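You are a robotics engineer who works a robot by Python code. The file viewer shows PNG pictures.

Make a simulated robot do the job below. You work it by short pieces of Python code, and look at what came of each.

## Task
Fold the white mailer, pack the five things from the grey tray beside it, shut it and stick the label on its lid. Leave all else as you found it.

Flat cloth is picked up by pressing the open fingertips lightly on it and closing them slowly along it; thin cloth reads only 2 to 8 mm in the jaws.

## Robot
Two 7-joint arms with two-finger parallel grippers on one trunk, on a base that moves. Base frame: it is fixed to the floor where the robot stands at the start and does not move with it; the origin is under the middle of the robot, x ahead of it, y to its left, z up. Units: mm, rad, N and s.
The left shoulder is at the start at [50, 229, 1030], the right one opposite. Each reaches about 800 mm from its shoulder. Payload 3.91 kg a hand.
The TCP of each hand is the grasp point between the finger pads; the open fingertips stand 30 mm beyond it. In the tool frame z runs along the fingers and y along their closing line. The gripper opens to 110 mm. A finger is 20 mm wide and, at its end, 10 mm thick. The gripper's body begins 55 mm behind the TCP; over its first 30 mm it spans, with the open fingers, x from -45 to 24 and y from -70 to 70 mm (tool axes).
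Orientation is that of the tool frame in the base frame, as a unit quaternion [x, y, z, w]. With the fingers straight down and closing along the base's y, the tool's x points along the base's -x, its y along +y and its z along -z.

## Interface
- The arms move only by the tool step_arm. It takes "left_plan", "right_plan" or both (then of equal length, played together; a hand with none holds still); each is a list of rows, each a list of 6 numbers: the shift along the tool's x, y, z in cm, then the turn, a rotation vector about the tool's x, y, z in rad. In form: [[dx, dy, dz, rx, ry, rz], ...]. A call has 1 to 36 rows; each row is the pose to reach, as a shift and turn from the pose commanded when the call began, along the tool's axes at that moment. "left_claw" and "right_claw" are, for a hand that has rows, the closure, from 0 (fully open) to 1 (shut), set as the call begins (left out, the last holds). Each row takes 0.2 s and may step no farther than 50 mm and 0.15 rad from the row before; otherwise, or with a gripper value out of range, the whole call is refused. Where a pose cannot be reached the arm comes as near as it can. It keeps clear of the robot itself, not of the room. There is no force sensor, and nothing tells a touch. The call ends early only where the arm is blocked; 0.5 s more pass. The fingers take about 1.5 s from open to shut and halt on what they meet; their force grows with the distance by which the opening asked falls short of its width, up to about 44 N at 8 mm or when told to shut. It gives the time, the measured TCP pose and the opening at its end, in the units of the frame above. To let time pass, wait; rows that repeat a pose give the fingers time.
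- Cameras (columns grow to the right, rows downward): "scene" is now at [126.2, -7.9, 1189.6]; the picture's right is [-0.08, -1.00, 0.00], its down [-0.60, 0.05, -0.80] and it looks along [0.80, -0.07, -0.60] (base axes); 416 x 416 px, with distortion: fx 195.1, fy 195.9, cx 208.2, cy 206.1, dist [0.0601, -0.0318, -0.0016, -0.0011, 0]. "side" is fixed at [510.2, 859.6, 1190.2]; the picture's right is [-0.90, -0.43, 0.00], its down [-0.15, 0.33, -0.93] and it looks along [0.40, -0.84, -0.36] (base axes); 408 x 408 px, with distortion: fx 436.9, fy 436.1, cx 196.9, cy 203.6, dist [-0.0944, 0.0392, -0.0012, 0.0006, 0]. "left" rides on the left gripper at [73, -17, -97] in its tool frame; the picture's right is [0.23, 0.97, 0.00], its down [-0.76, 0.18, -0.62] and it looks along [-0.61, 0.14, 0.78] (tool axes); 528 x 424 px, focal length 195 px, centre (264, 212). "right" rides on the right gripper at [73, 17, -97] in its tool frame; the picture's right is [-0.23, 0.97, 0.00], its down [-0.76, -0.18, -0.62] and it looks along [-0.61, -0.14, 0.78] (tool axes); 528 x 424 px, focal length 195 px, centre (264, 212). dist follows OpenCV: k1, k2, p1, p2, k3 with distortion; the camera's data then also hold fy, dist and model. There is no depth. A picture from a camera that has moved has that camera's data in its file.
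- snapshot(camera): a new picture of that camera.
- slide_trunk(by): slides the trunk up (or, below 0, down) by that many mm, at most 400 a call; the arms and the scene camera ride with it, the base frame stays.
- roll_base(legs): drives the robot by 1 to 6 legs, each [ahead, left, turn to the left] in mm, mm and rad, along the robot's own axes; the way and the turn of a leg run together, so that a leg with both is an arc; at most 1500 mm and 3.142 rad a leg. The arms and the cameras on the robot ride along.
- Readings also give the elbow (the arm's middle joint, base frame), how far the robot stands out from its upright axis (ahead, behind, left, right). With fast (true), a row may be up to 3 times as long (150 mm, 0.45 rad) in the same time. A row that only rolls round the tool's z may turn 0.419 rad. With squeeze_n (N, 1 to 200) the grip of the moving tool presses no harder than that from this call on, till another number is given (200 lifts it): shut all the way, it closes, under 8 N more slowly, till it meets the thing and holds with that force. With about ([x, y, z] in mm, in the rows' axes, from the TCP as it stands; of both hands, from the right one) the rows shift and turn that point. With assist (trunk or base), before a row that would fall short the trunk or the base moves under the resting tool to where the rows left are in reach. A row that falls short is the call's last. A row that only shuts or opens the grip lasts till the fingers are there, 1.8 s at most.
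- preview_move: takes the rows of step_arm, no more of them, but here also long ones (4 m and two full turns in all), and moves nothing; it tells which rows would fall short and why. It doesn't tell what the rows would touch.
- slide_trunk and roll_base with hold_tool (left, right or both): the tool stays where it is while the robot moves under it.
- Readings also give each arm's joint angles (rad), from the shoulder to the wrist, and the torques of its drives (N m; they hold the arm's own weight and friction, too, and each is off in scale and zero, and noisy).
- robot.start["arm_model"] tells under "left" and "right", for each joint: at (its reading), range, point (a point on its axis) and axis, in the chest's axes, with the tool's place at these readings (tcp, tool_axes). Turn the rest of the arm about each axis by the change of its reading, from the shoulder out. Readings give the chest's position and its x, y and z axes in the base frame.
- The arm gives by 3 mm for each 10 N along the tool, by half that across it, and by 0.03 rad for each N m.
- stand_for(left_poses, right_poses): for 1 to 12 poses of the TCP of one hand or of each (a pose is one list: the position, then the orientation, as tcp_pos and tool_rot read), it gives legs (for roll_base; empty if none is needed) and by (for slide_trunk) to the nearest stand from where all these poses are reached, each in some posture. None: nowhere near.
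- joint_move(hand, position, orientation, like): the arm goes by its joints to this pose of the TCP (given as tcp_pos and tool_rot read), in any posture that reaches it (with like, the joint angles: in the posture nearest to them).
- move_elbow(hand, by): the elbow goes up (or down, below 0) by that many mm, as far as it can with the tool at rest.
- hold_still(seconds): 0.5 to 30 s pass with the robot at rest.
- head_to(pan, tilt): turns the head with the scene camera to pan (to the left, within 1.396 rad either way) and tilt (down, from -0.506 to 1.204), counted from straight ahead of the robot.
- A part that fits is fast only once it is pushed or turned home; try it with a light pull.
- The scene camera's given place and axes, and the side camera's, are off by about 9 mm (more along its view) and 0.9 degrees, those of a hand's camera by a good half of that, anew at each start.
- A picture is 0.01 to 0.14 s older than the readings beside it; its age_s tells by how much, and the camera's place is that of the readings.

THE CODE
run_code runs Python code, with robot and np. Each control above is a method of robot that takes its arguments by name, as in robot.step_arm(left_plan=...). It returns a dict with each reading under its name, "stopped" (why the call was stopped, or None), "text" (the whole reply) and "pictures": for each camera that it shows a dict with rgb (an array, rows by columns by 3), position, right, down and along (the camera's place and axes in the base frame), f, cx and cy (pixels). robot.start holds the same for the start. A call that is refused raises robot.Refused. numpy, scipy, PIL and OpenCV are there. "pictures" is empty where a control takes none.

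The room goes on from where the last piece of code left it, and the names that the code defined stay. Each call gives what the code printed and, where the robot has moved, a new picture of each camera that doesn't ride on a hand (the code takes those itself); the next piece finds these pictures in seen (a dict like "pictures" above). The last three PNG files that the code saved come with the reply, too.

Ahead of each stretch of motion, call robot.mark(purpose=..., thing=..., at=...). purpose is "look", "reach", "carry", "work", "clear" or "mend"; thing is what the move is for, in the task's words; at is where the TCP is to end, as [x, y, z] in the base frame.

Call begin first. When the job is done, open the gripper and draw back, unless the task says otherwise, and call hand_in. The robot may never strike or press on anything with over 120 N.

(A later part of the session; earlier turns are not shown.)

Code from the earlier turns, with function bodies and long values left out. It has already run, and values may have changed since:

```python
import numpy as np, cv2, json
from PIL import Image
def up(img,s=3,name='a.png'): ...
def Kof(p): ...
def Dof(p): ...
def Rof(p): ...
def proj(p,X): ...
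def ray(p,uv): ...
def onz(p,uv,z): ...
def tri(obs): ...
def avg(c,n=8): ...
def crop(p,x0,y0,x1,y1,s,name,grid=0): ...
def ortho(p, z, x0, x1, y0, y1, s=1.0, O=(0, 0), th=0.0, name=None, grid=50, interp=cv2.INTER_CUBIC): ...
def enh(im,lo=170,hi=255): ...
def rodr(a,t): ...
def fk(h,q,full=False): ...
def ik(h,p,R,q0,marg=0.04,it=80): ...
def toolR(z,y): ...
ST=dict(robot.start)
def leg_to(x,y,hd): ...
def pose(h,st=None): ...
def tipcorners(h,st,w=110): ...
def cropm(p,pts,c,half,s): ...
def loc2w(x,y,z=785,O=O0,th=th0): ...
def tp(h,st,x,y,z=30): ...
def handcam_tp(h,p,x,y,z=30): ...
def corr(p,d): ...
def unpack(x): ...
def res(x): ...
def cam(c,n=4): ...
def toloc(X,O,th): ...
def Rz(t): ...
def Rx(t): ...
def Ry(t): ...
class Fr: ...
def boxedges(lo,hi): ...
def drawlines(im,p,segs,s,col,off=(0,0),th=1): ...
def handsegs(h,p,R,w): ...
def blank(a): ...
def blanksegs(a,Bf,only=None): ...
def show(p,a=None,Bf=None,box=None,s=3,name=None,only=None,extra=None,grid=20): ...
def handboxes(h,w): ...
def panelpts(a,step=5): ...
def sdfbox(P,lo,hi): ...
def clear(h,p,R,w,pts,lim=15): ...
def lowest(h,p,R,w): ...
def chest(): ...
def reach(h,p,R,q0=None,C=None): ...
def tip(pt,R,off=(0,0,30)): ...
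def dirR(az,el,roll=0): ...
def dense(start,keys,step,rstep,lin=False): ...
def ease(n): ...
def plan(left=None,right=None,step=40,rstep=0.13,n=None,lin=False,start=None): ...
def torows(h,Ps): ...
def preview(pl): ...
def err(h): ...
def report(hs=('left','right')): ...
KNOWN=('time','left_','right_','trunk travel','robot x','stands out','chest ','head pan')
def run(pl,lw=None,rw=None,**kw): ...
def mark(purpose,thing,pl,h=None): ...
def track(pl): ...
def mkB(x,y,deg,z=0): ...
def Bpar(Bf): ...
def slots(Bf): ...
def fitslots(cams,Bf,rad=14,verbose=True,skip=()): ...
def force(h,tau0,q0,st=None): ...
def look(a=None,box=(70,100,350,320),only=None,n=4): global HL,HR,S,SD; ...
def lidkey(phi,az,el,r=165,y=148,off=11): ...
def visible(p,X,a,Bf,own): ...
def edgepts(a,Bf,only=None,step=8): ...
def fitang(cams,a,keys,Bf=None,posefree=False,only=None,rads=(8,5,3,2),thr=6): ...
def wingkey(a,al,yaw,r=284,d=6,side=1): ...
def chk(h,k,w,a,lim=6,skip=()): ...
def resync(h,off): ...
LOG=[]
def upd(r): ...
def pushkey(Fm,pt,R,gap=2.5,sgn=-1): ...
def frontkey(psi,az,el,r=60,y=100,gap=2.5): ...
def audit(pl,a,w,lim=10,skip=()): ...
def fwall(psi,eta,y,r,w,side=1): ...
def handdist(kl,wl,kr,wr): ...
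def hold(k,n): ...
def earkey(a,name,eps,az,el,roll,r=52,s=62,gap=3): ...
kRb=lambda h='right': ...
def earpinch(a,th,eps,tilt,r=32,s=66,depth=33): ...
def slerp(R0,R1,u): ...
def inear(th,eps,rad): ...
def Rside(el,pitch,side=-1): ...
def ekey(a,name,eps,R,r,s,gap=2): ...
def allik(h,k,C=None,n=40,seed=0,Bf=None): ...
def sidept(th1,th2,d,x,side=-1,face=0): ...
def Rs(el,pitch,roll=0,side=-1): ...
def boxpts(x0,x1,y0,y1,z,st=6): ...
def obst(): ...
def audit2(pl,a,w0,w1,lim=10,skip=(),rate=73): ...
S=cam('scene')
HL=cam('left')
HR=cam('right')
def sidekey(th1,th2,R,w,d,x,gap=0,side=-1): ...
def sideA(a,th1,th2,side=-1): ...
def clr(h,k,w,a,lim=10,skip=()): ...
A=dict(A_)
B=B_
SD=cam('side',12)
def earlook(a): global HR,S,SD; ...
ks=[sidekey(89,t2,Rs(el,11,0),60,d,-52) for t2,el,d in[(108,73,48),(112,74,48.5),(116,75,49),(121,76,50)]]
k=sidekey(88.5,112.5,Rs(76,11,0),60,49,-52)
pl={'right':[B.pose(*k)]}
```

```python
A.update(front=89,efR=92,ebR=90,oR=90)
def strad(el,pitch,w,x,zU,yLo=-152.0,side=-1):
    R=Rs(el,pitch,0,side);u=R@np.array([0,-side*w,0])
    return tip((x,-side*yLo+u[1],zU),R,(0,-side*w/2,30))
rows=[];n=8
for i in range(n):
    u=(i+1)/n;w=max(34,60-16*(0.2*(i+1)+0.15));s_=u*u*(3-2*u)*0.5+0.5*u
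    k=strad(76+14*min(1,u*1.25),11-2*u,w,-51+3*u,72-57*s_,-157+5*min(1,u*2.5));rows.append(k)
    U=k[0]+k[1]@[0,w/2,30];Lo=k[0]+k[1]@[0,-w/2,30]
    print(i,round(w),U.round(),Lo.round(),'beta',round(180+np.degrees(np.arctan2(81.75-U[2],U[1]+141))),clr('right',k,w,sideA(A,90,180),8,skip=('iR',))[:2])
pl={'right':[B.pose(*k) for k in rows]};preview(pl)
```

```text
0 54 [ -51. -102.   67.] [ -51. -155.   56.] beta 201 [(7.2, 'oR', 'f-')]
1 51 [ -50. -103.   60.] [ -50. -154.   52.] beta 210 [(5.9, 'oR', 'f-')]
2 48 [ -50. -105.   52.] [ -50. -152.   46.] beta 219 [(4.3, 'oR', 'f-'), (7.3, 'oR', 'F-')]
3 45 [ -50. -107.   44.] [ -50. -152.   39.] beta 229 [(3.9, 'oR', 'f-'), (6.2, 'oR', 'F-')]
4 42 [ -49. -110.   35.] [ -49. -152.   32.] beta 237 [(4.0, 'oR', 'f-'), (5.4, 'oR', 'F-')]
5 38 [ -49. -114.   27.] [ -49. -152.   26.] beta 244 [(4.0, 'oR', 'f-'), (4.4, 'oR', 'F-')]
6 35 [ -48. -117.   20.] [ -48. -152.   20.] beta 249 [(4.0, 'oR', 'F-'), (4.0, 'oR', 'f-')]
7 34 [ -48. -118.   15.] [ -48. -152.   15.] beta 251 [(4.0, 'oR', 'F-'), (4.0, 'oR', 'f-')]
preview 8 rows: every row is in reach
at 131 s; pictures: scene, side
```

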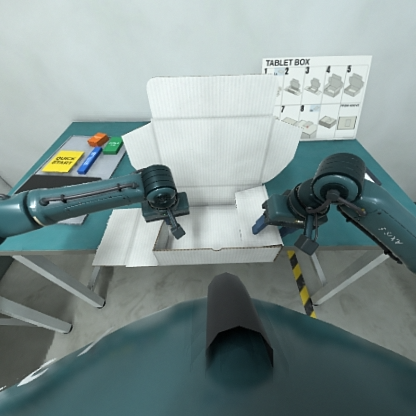

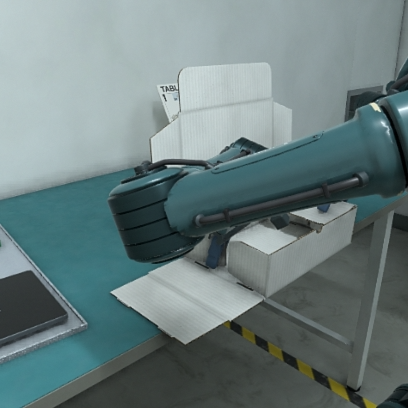

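```python
mark('work','right side wall of the mailer',pl,'right')
run({'right':pl['right'][:4]},rw=45,squeeze_n=10)
e=err('right')[0]
if np.linalg.norm(e)<3.5 and ST['right_width']<47:
    run({'right':pl['right'][4:]},rw=34,squeeze_n=10)
report(['left'])
look(dict(A,oR=90,iR=160))
A_,B_=fitang([S,HR,SD],dict(A,oR=89,iR=160),['back','front','oR','iR'],B,True)
```

```text
>> ["right joints allow a turn about the tool's z of: [5.236, -1.047]"]
right tip(B) [ -48.3 -129.7   40.7] err [ 1.3  0.  -0.8] [0.    0.004 0.   ] w 45.8 q [ 0.69  0.66 -0.9   2.14 -2.25  1.77 -2.04] elb [-221. -399.  162.]
>> ["right joints allow a turn about the tool's z of: [5.236, -1.222]"]
right tip(B) [ -46.9 -135.3   15.4] err [ 1.3 -0.4  0.5] [ 0.003  0.005 -0.001] w 33.5 q [ 0.75  0.66 -1.03  2.08 -2.28  1.76 -2.02] elb [-214. -397.  168.]
left tip(B) [ 36.5 130.7   3.8] err [-1.8 -1.3  8.3] [-0.004 -0.008  0.006] w 2.2 q [ 1.12  0.59 -1.46  1.84  0.88 -1.51  1.48] elb [-133.  394.  232.]
{'back': '88.7±0.2', 'front': '88.7±0.4', 'oR': '90.4±0.5', 'iR': '160.3±2.5', 'x': '-108.3±0.4', 'y': '-7.5±0.3', 'th': '0.6±0.1'} n [151, 20, 105] mad 0.42
at 133 s; pictures: scene, side, a.png, hands.png, side.png
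```

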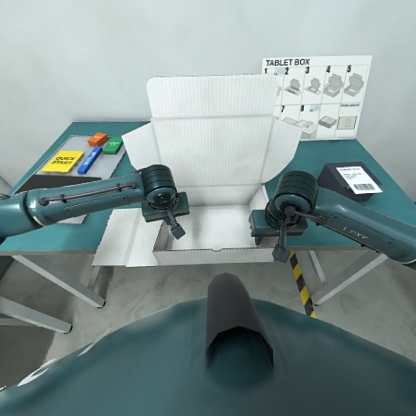

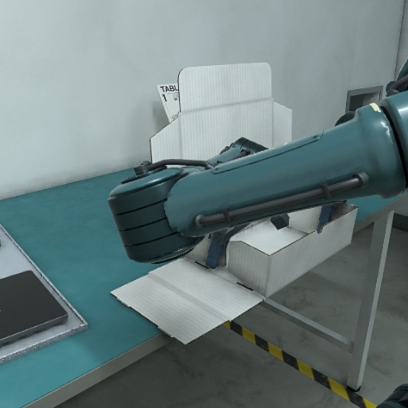

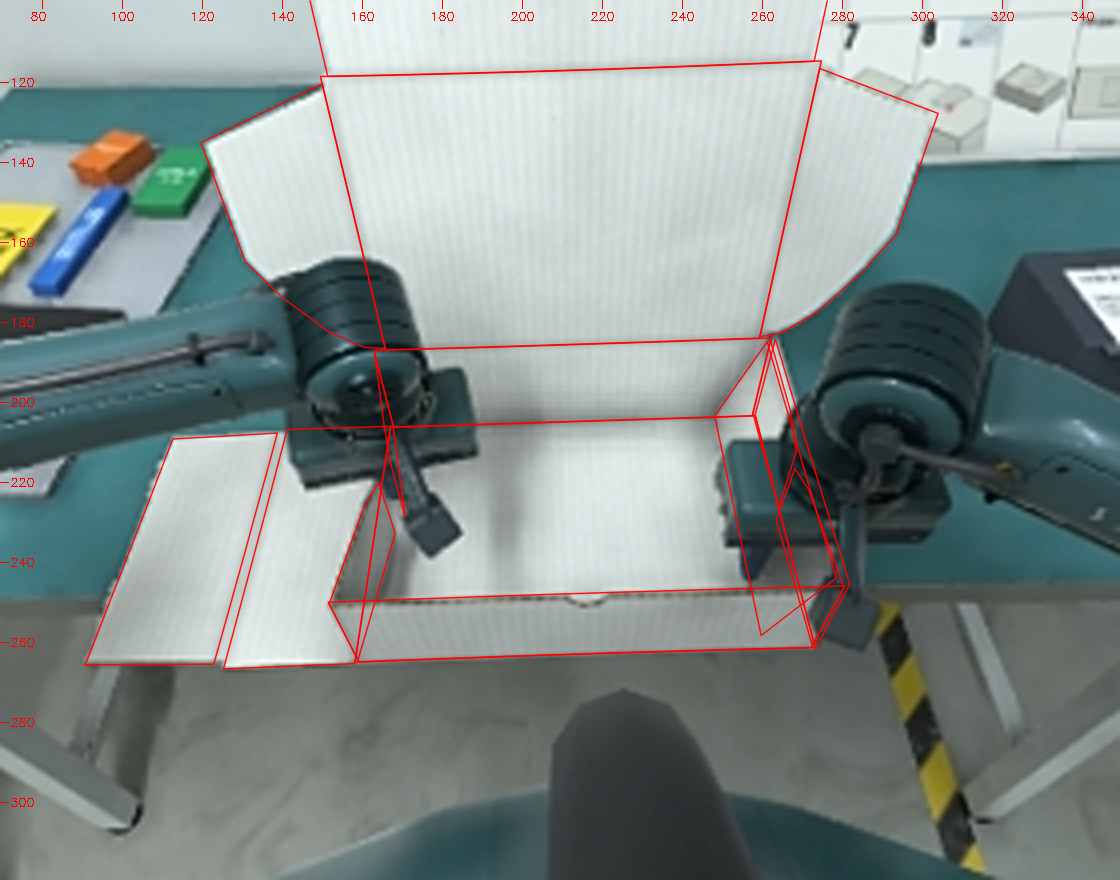

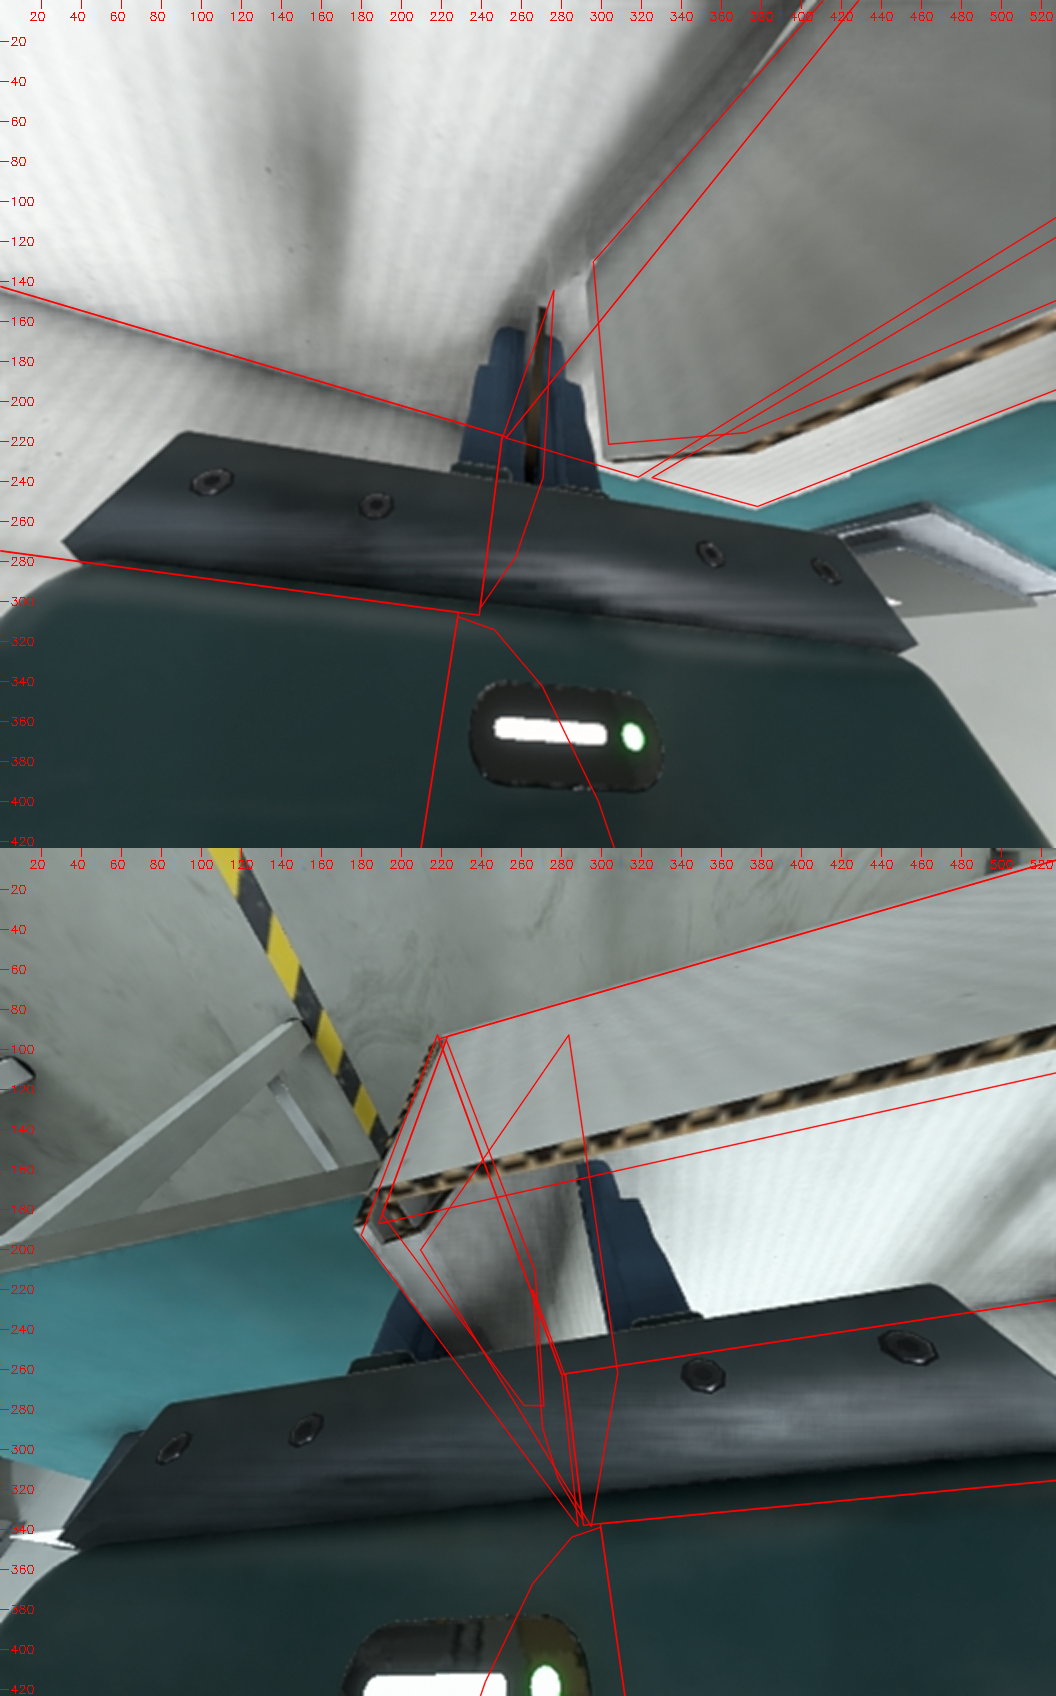

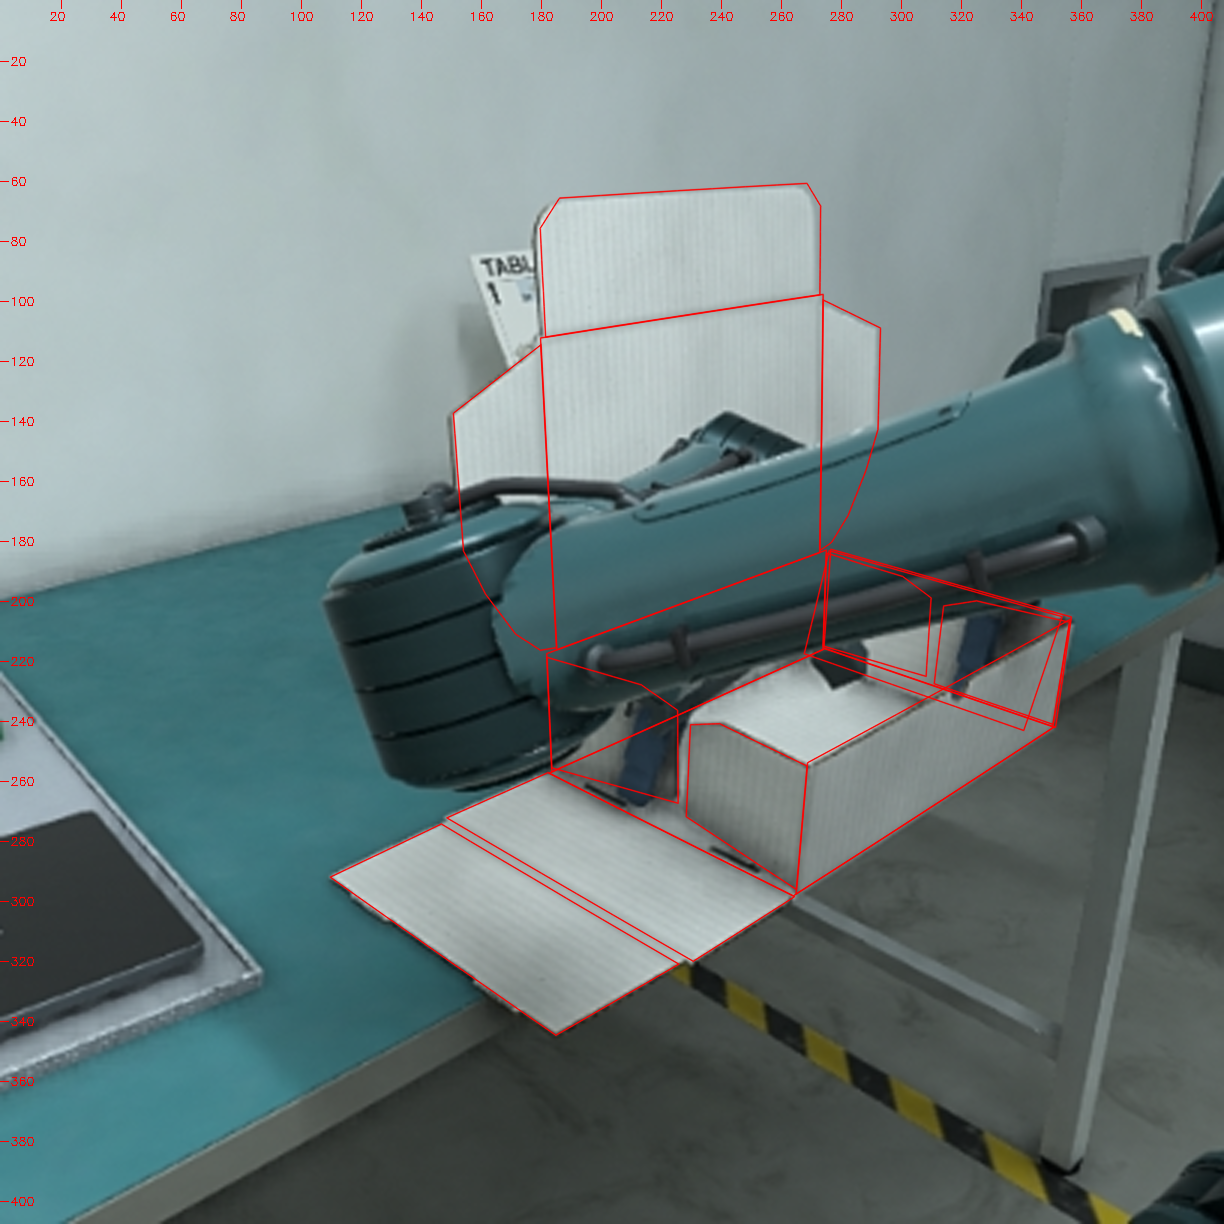

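```python
A.update(oR=90,iR=160,front=88)
A_,B_=fitang([S,HL,SD],A,['back'],B,True,only=['oL','iL','back','lid','wL','wR','tuck'])
R9=Rs(90,9)
pl={'right':[B.pose(*tip((-48,y,z),R9)) for y,z in[(-140,14),(-144.6,13),(-144.6,13)]]}
mark('work','right side wall of the mailer',pl,'right')
r=run(pl,rw=0,squeeze_n=24)
print(r['text'][-600:])
look(dict(A,oR=90,iR=180))
```

```text
{'back': '88.6±0.3', 'x': '-108.2±1.4', 'y': '-7.4±0.5', 'th': '0.7±0.3'} n [99, 13, 95] mad 0.46
>> ["right joints allow a turn about the tool's z of: [5.236, -1.047]"]
right tip(B) [ -46.4 -138.8   15. ] err [1.5 5.  2. ] [ 0.026 -0.     0.003] w 24.8 q [ 0.74  0.68 -1.02  2.1  -2.27  1.73 -2.03] elb [-220. -405.  171.]
.4, 827.2]
right_tool_rot: [0.177, 0.981, -0.001, 0.08]
right_width: 24.8
right_joint angles: [0.737, 0.684, -1.019, 2.096, -2.272, 1.728, -2.03]
right_joint torques: [7.84, 7.03, 3.14, 0.29, -1.06, 1.89, -0.2]
right_elbow: [369.5, -218.2, 953.6]
right joints allow a turn about the tool's z of: [5.236, -1.047]
trunk travel left (down, up): [-350.0, 153.0]
robot x, y, heading: [313.9, 250.3, -0.379]
stands out: [491.0, 295.0, 445.0, 482.0]
chest position: [313.4, 249.9, 1130.1]
chest axes: [[0.9293, -0.3694, 0.0014], [0.3694, 0.9293, -0.0004], [-0.0012, 0.0008, 1.0]]
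head pan, tilt: [0.0, 0.85]
at 135 s; pictures: scene, side, a.png, hands.png, side.png
```

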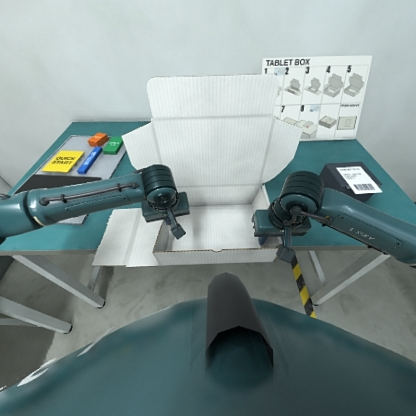

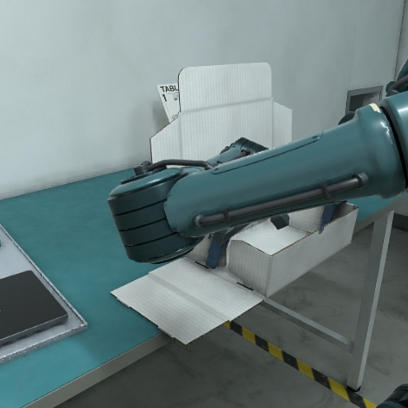

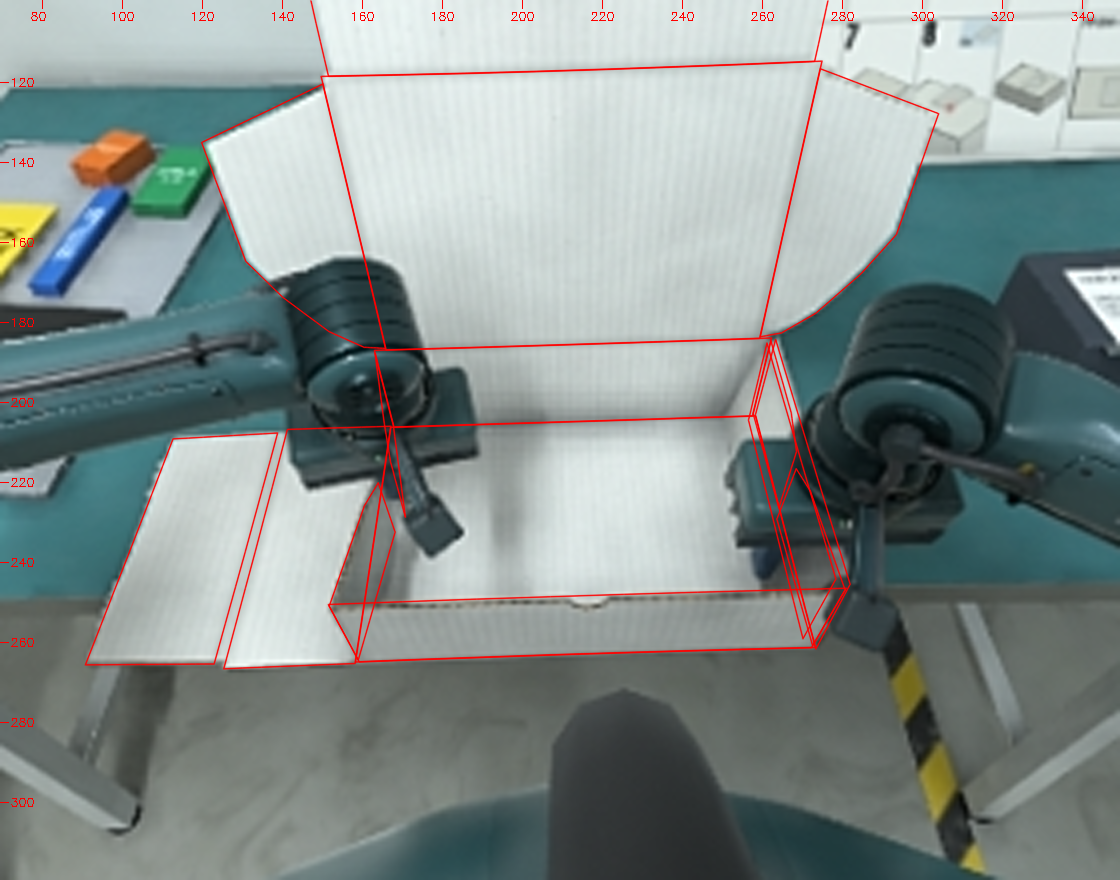

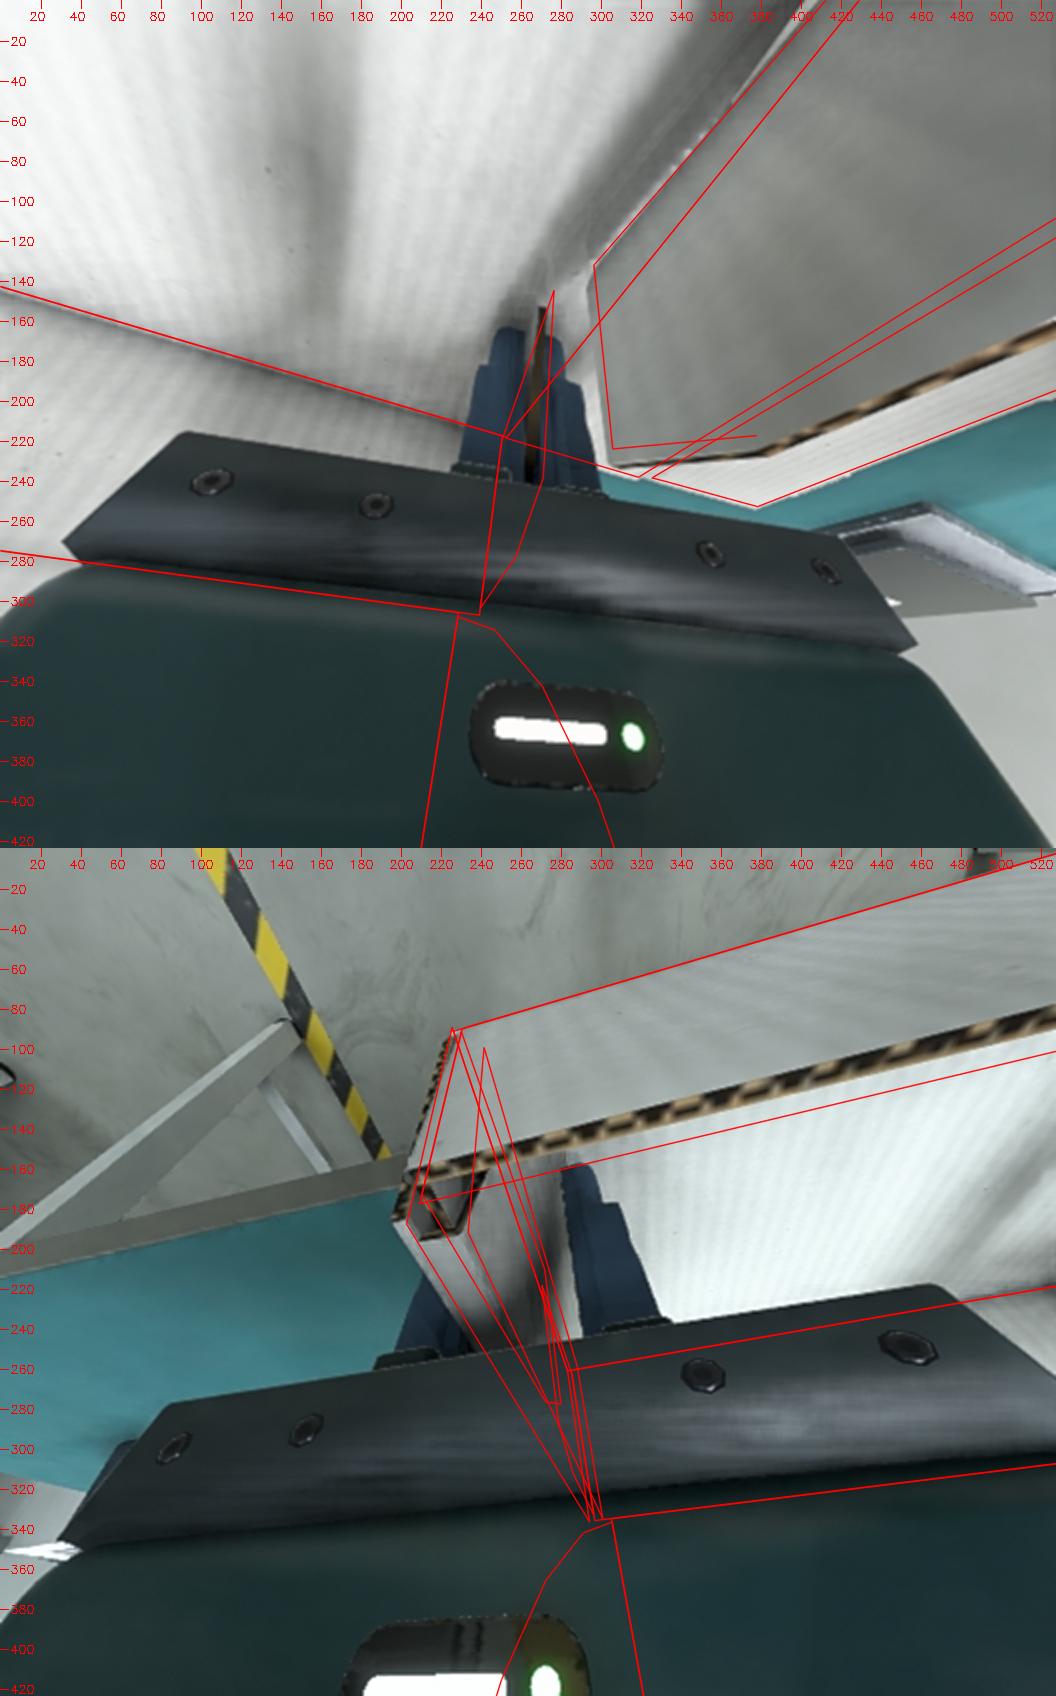

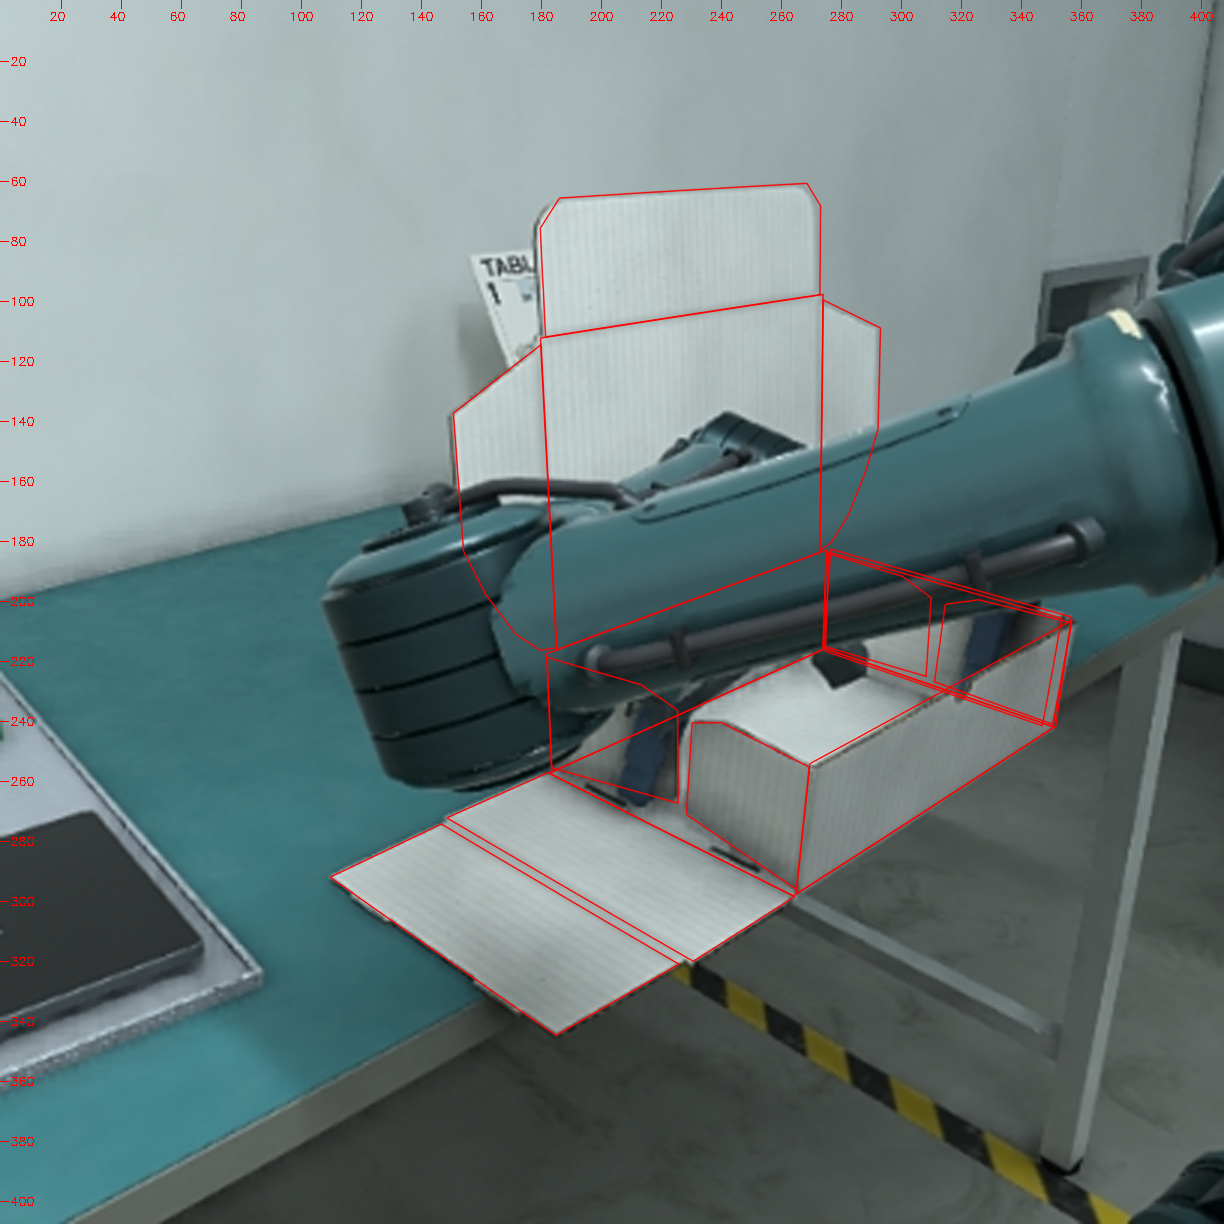

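```python
pl={'right':[B.pose(*tip((-47.5,y,z),R9)) for y,z in[(-144.6,17),(-144.6,18.5)]]}
mark('work','right side wall of the mailer',pl,'right')
r=run(pl,rw=0,squeeze_n=200)
print([l for l in r['text'].split('\n') if not l.startswith(KNOWN)]);report(['left'])
look(dict(A,oR=90,iR=180))
crop(HR,170,120,330,260,6,'hands.png',10);
```

```text
>> ["right joints allow a turn about the tool's z of: [5.236, -1.047]"]
right tip(B) [ -47.6 -146.    16.8] err [-0.  -1.2 -1.7] [-0.004  0.002 -0.002] w 8.8 q [ 0.75  0.69 -1.03  2.1  -2.27  1.76 -2.03] elb [-220. -401.  171.]
["right joints allow a turn about the tool's z of: [5.236, -1.047]"]
left tip(B) [ 36.5 131.    3.9] err [-1.8 -1.   8.4] [-0.004 -0.008  0.006] w 2.2 q [ 1.12  0.6  -1.46  1.84  0.88 -1.51  1.48] elb [-133.  392.  235.]
at 136 s; pictures: scene, side, a.png, side.png, hands.png
```

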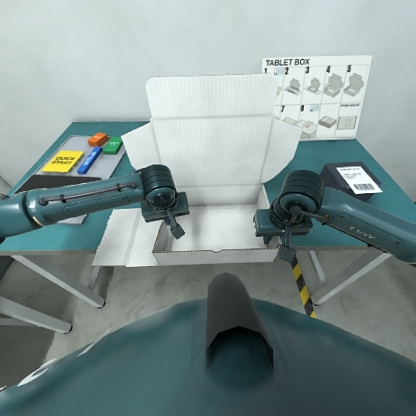

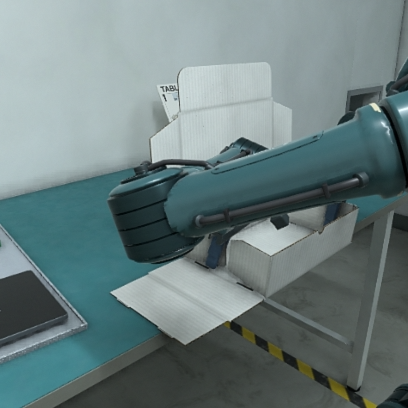

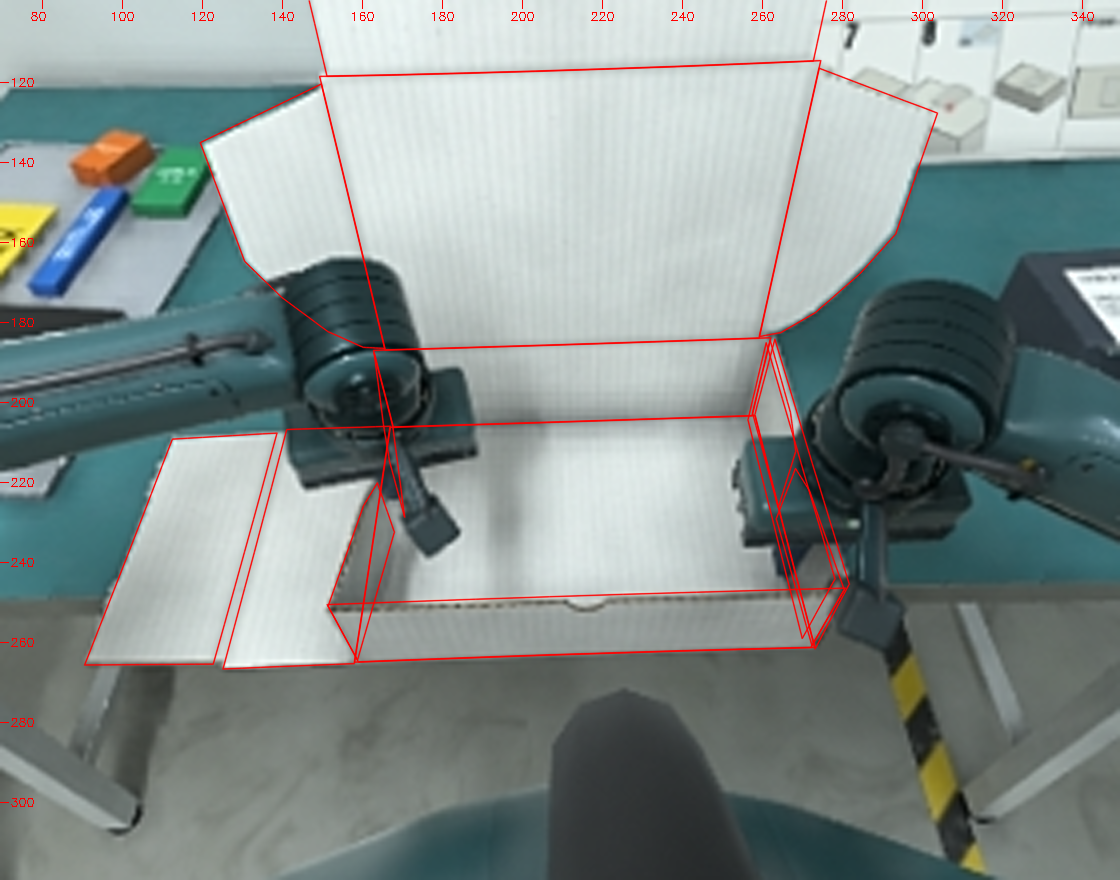

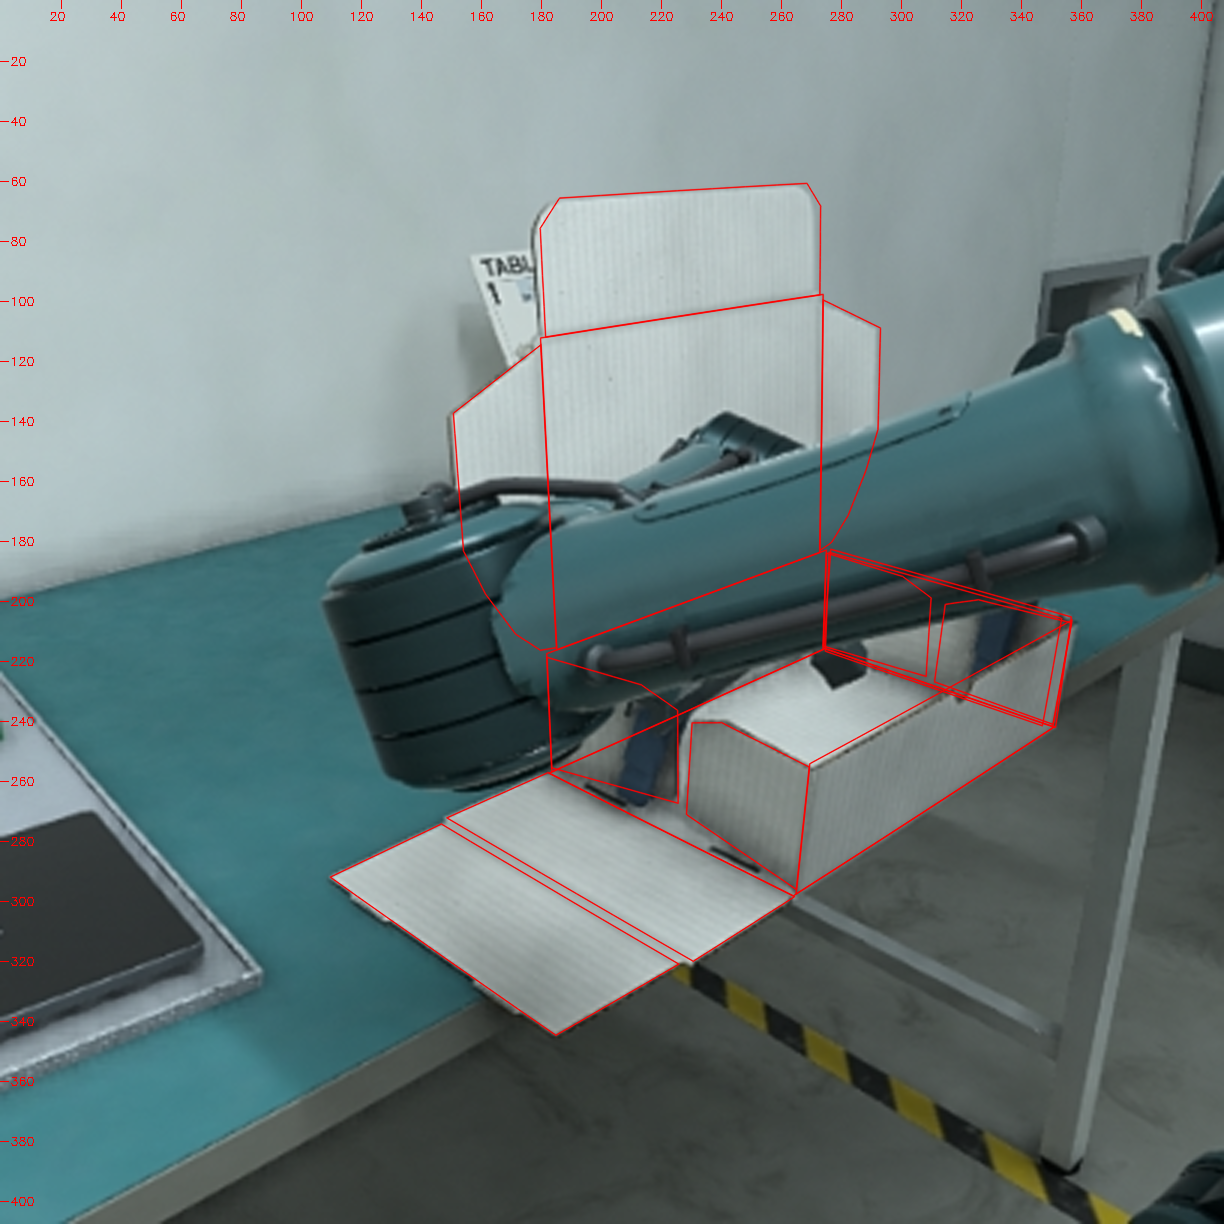

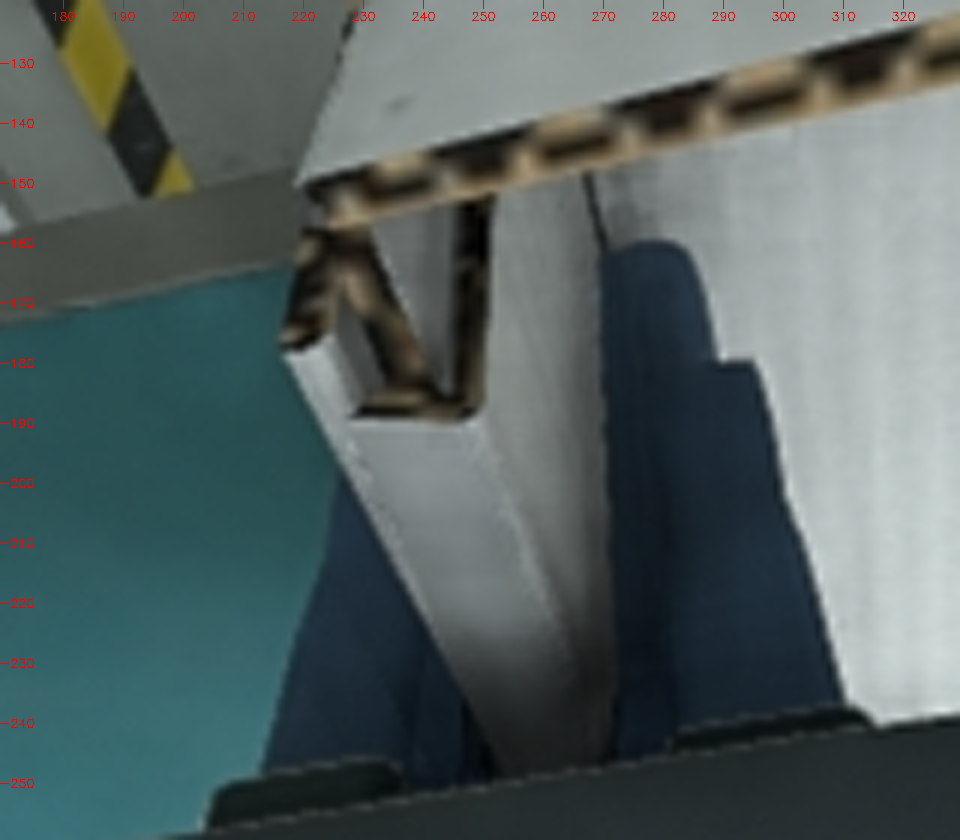

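```python
print(KNOWN);print(r['text']);print([k for k in r.keys()])
print(type(LOG),len(LOG))
```

```text
('time', 'left_', 'right_', 'trunk travel', 'robot x', 'stands out', 'chest ', 'head pan')
time: 135.7
left_tcp_pos: [788.7, 195.3, 815.2]
left_tool_rot: [0.069, 0.987, -0.004, 0.147]
left_width: 2.2
left_joint angles: [1.122, 0.597, -1.459, 1.84, 0.881, -1.511, 1.484]
left_joint torques: [5.79, 0.39, 2.99, 0.44, 0.42, 0.29, 0.0]
left_elbow: [729.6, 498.8, 1017.2]
right_tcp_pos: [617.4, -33.8, 829.0]
right_tool_rot: [0.178, 0.981, -0.016, 0.076]
right_width: 8.8
right_joint angles: [0.749, 0.688, -1.028, 2.098, -2.274, 1.758, -2.026]
right_joint torques: [9.43, 0.42, 5.66, 3.54, 0.13, -1.14, 0.01]
right_elbow: [370.7, -213.9, 953.7]
right joints allow a turn about the tool's z of: [5.236, -1.047]
trunk travel left (down, up): [-350.0, 153.0]
robot x, y, heading: [313.8, 250.2, -0.379]
stands out: [491.0, 295.0, 446.0, 483.0]
chest position: [312.3, 248.3, 1130.0]
chest axes: [[0.9292, -0.3695, 0.0012], [0.3695, 0.9292, 0.0007], [-0.0013, -0.0002, 1.0]]
head pan, tilt: [0.0, 0.85]
['stopped', 'text', 'time', 'left_tcp_pos', 'left_tool_rot', 'left_width', 'left_joint angles', 'left_joint torques', 'left_elbow', 'right_tcp_pos', 'right_tool_rot', 'right_width', 'right_joint angles', 'right_joint torques', 'right_elbow', "right joints allow a turn about the tool's z of", 'trunk travel left (down, up)', 'robot x, y, heading', 'stands out', 'chest position', 'chest axes', 'head pan, tilt', 'pictures']
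<class 'list'> 48
at 136 s; pictures: none, as the robot has not moved
```

```python
KNOWN=KNOWN+('left joints allow','right joints allow')
R12=Rs(90,12)
pl={'right':[B.pose(*tip((-45,-145.2,z),slerp(R9,R12,u))) for z,u in[(12,0.5),(6,1),(1.5,1)]]}
mark('work','right side wall of the mailer',pl,'right')
r=run(pl,rw=0,squeeze_n=8)
report(['left'])
look(dict(A,oR=90,iR=180))
crop(HR,170,120,330,260,6,'hands.png',10);
```

```text
right tip(B) [ -43.5 -145.8    6.2] err [ 1.5 -0.6  4.7] [ 0.002 -0.002 -0.   ] w 9.4 q [ 0.72  0.7  -1.05  2.11 -2.35  1.7  -2.03] elb [-226. -408.  169.]
left tip(B) [ 36.5 130.9   3.8] err [-1.8 -1.1  8.3] [-0.004 -0.008  0.006] w 2.2 q [ 1.12  0.59 -1.46  1.84  0.88 -1.51  1.48] elb [-133.  392.  235.]
at 137 s; pictures: scene, side, a.png, side.png, hands.png
```

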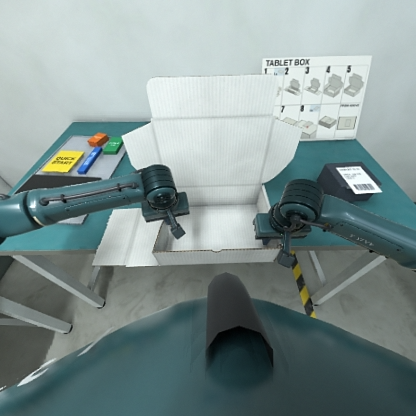

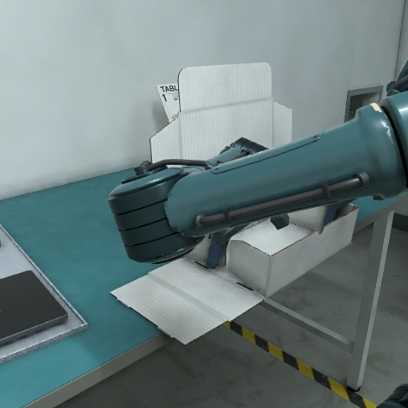

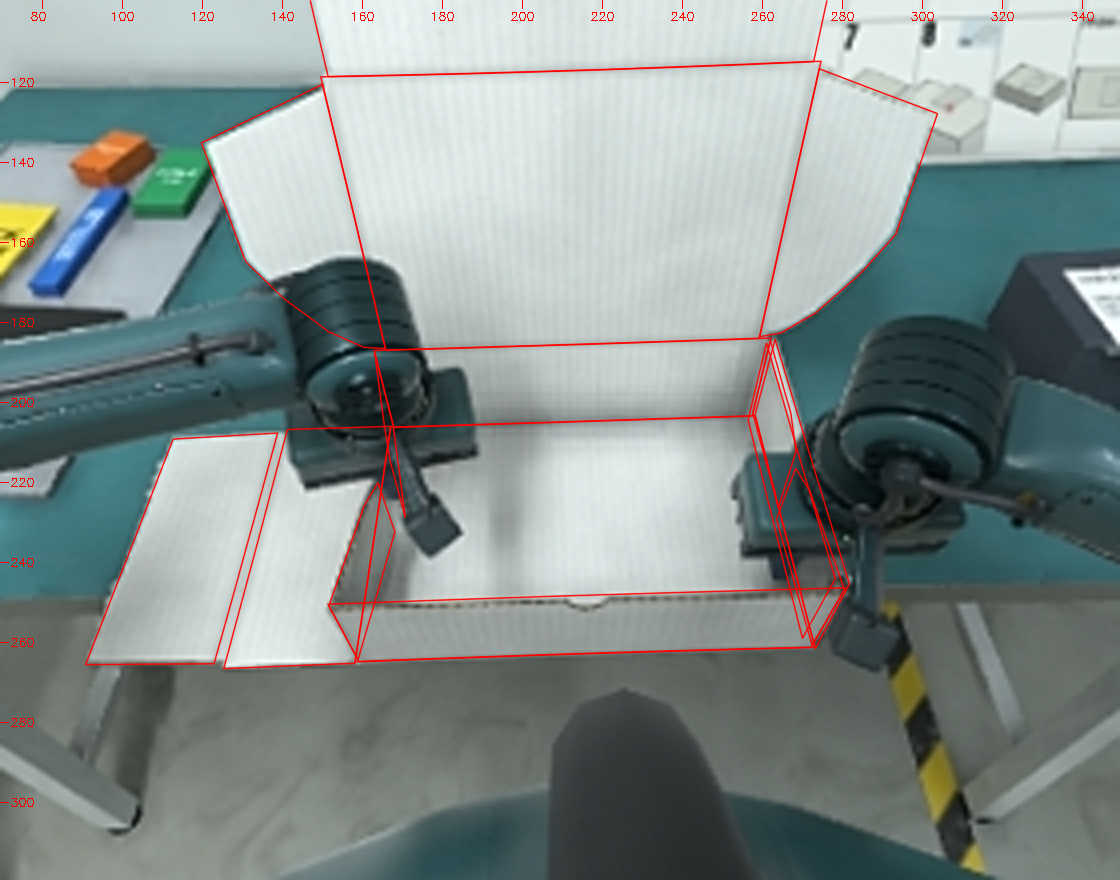

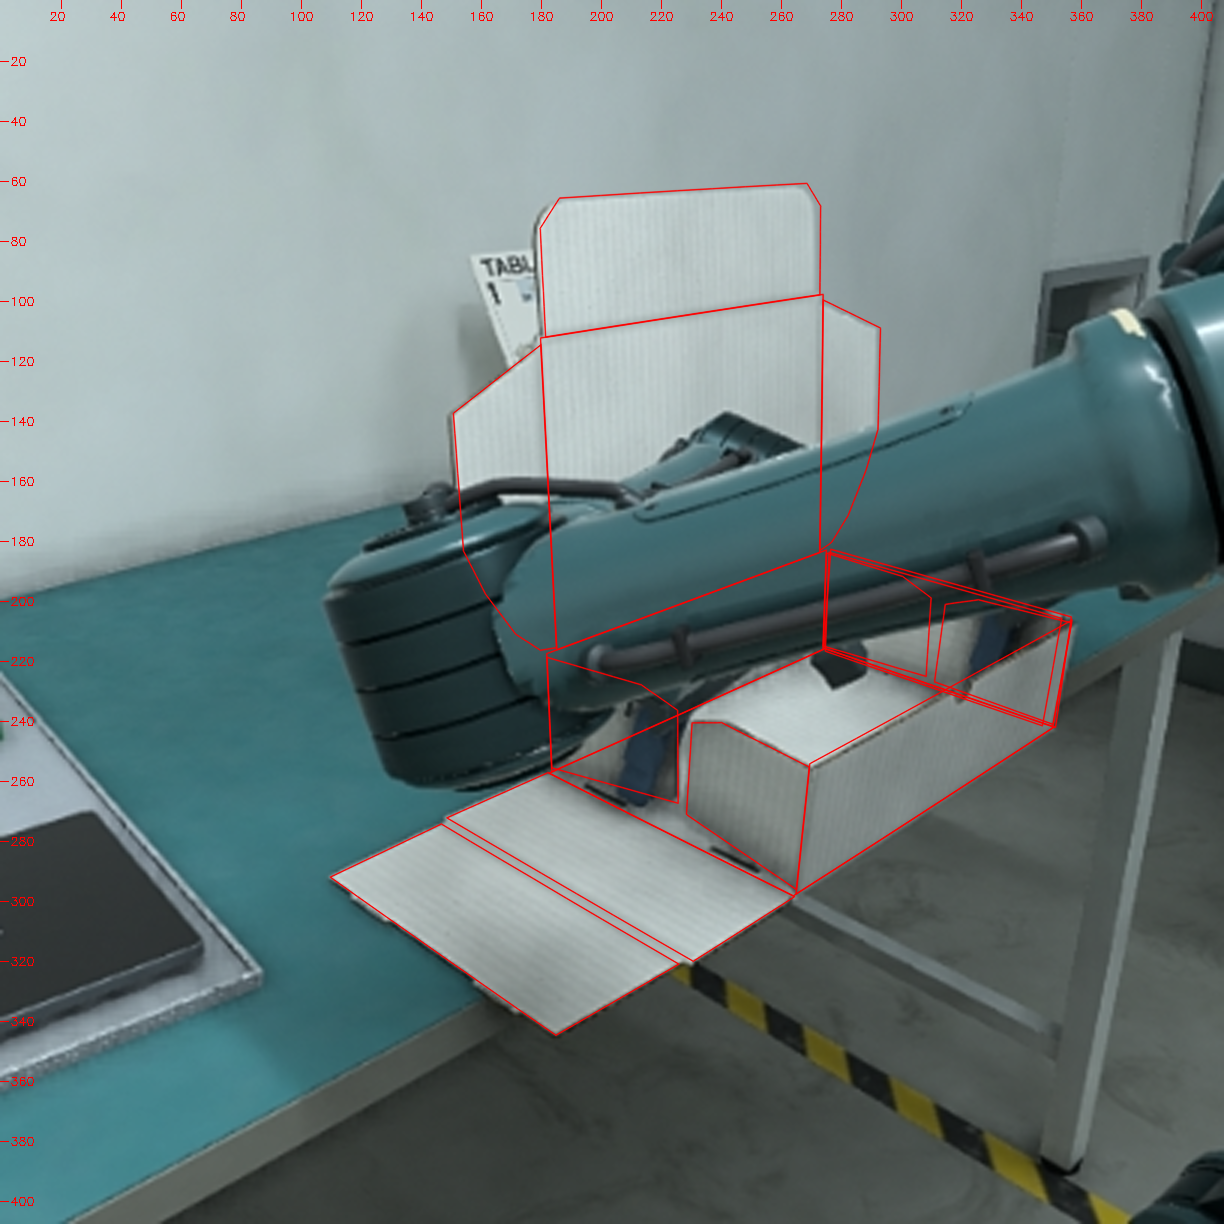

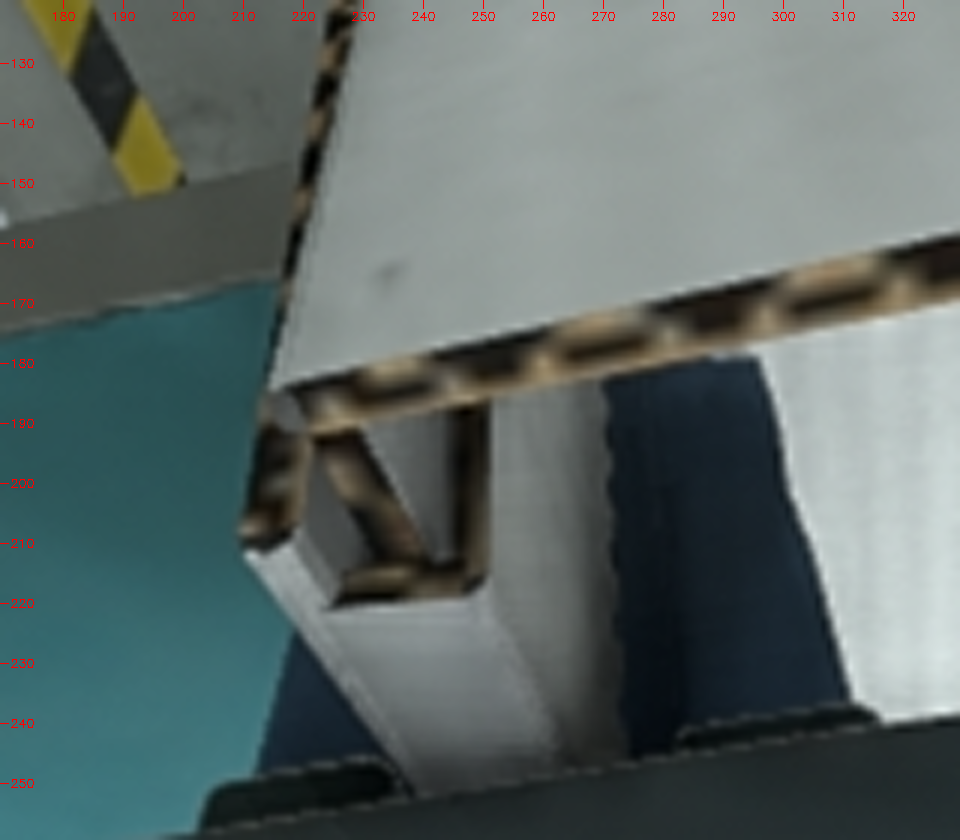

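```python
HR=cam('right',10)
crop(HR,200,175,265,240,15,'hands.png',5)
def onx(p,uv,x):
    o=B.l(p['position']);d=ray(p,uv)[0]@B.R;return o+d*(x-o[0])/d[0]
print(B.l(HR['position']).round(1))
for uv in[(225,220.3),(249,218.3),(211,210.5),(218,210)]:print(uv,[onx(HR,uv,x).round(1) for x in(-96.5,-100)])
SD=cam('side',10);crop(SD,95,270,200,350,10,'side.png',5);
```

```text
[-129.9 -130.7  109.6]
(225, 220.3) [array([ -96.5, -146.3,   81.8]), array([-100. , -144.7,   84.7])]
(249, 218.3) [array([ -96.5, -140.6,   82.5]), array([-100. , -139.5,   85.4])]
(211, 210.5) [array([ -96.5, -150.3,   77.9]), array([-100. , -148.3,   81.2])]
(218, 210) [array([ -96.5, -148.5,   78.2]), array([-100. , -146.6,   81.5])]
at 137 s; pictures: hands.png, side.png
```

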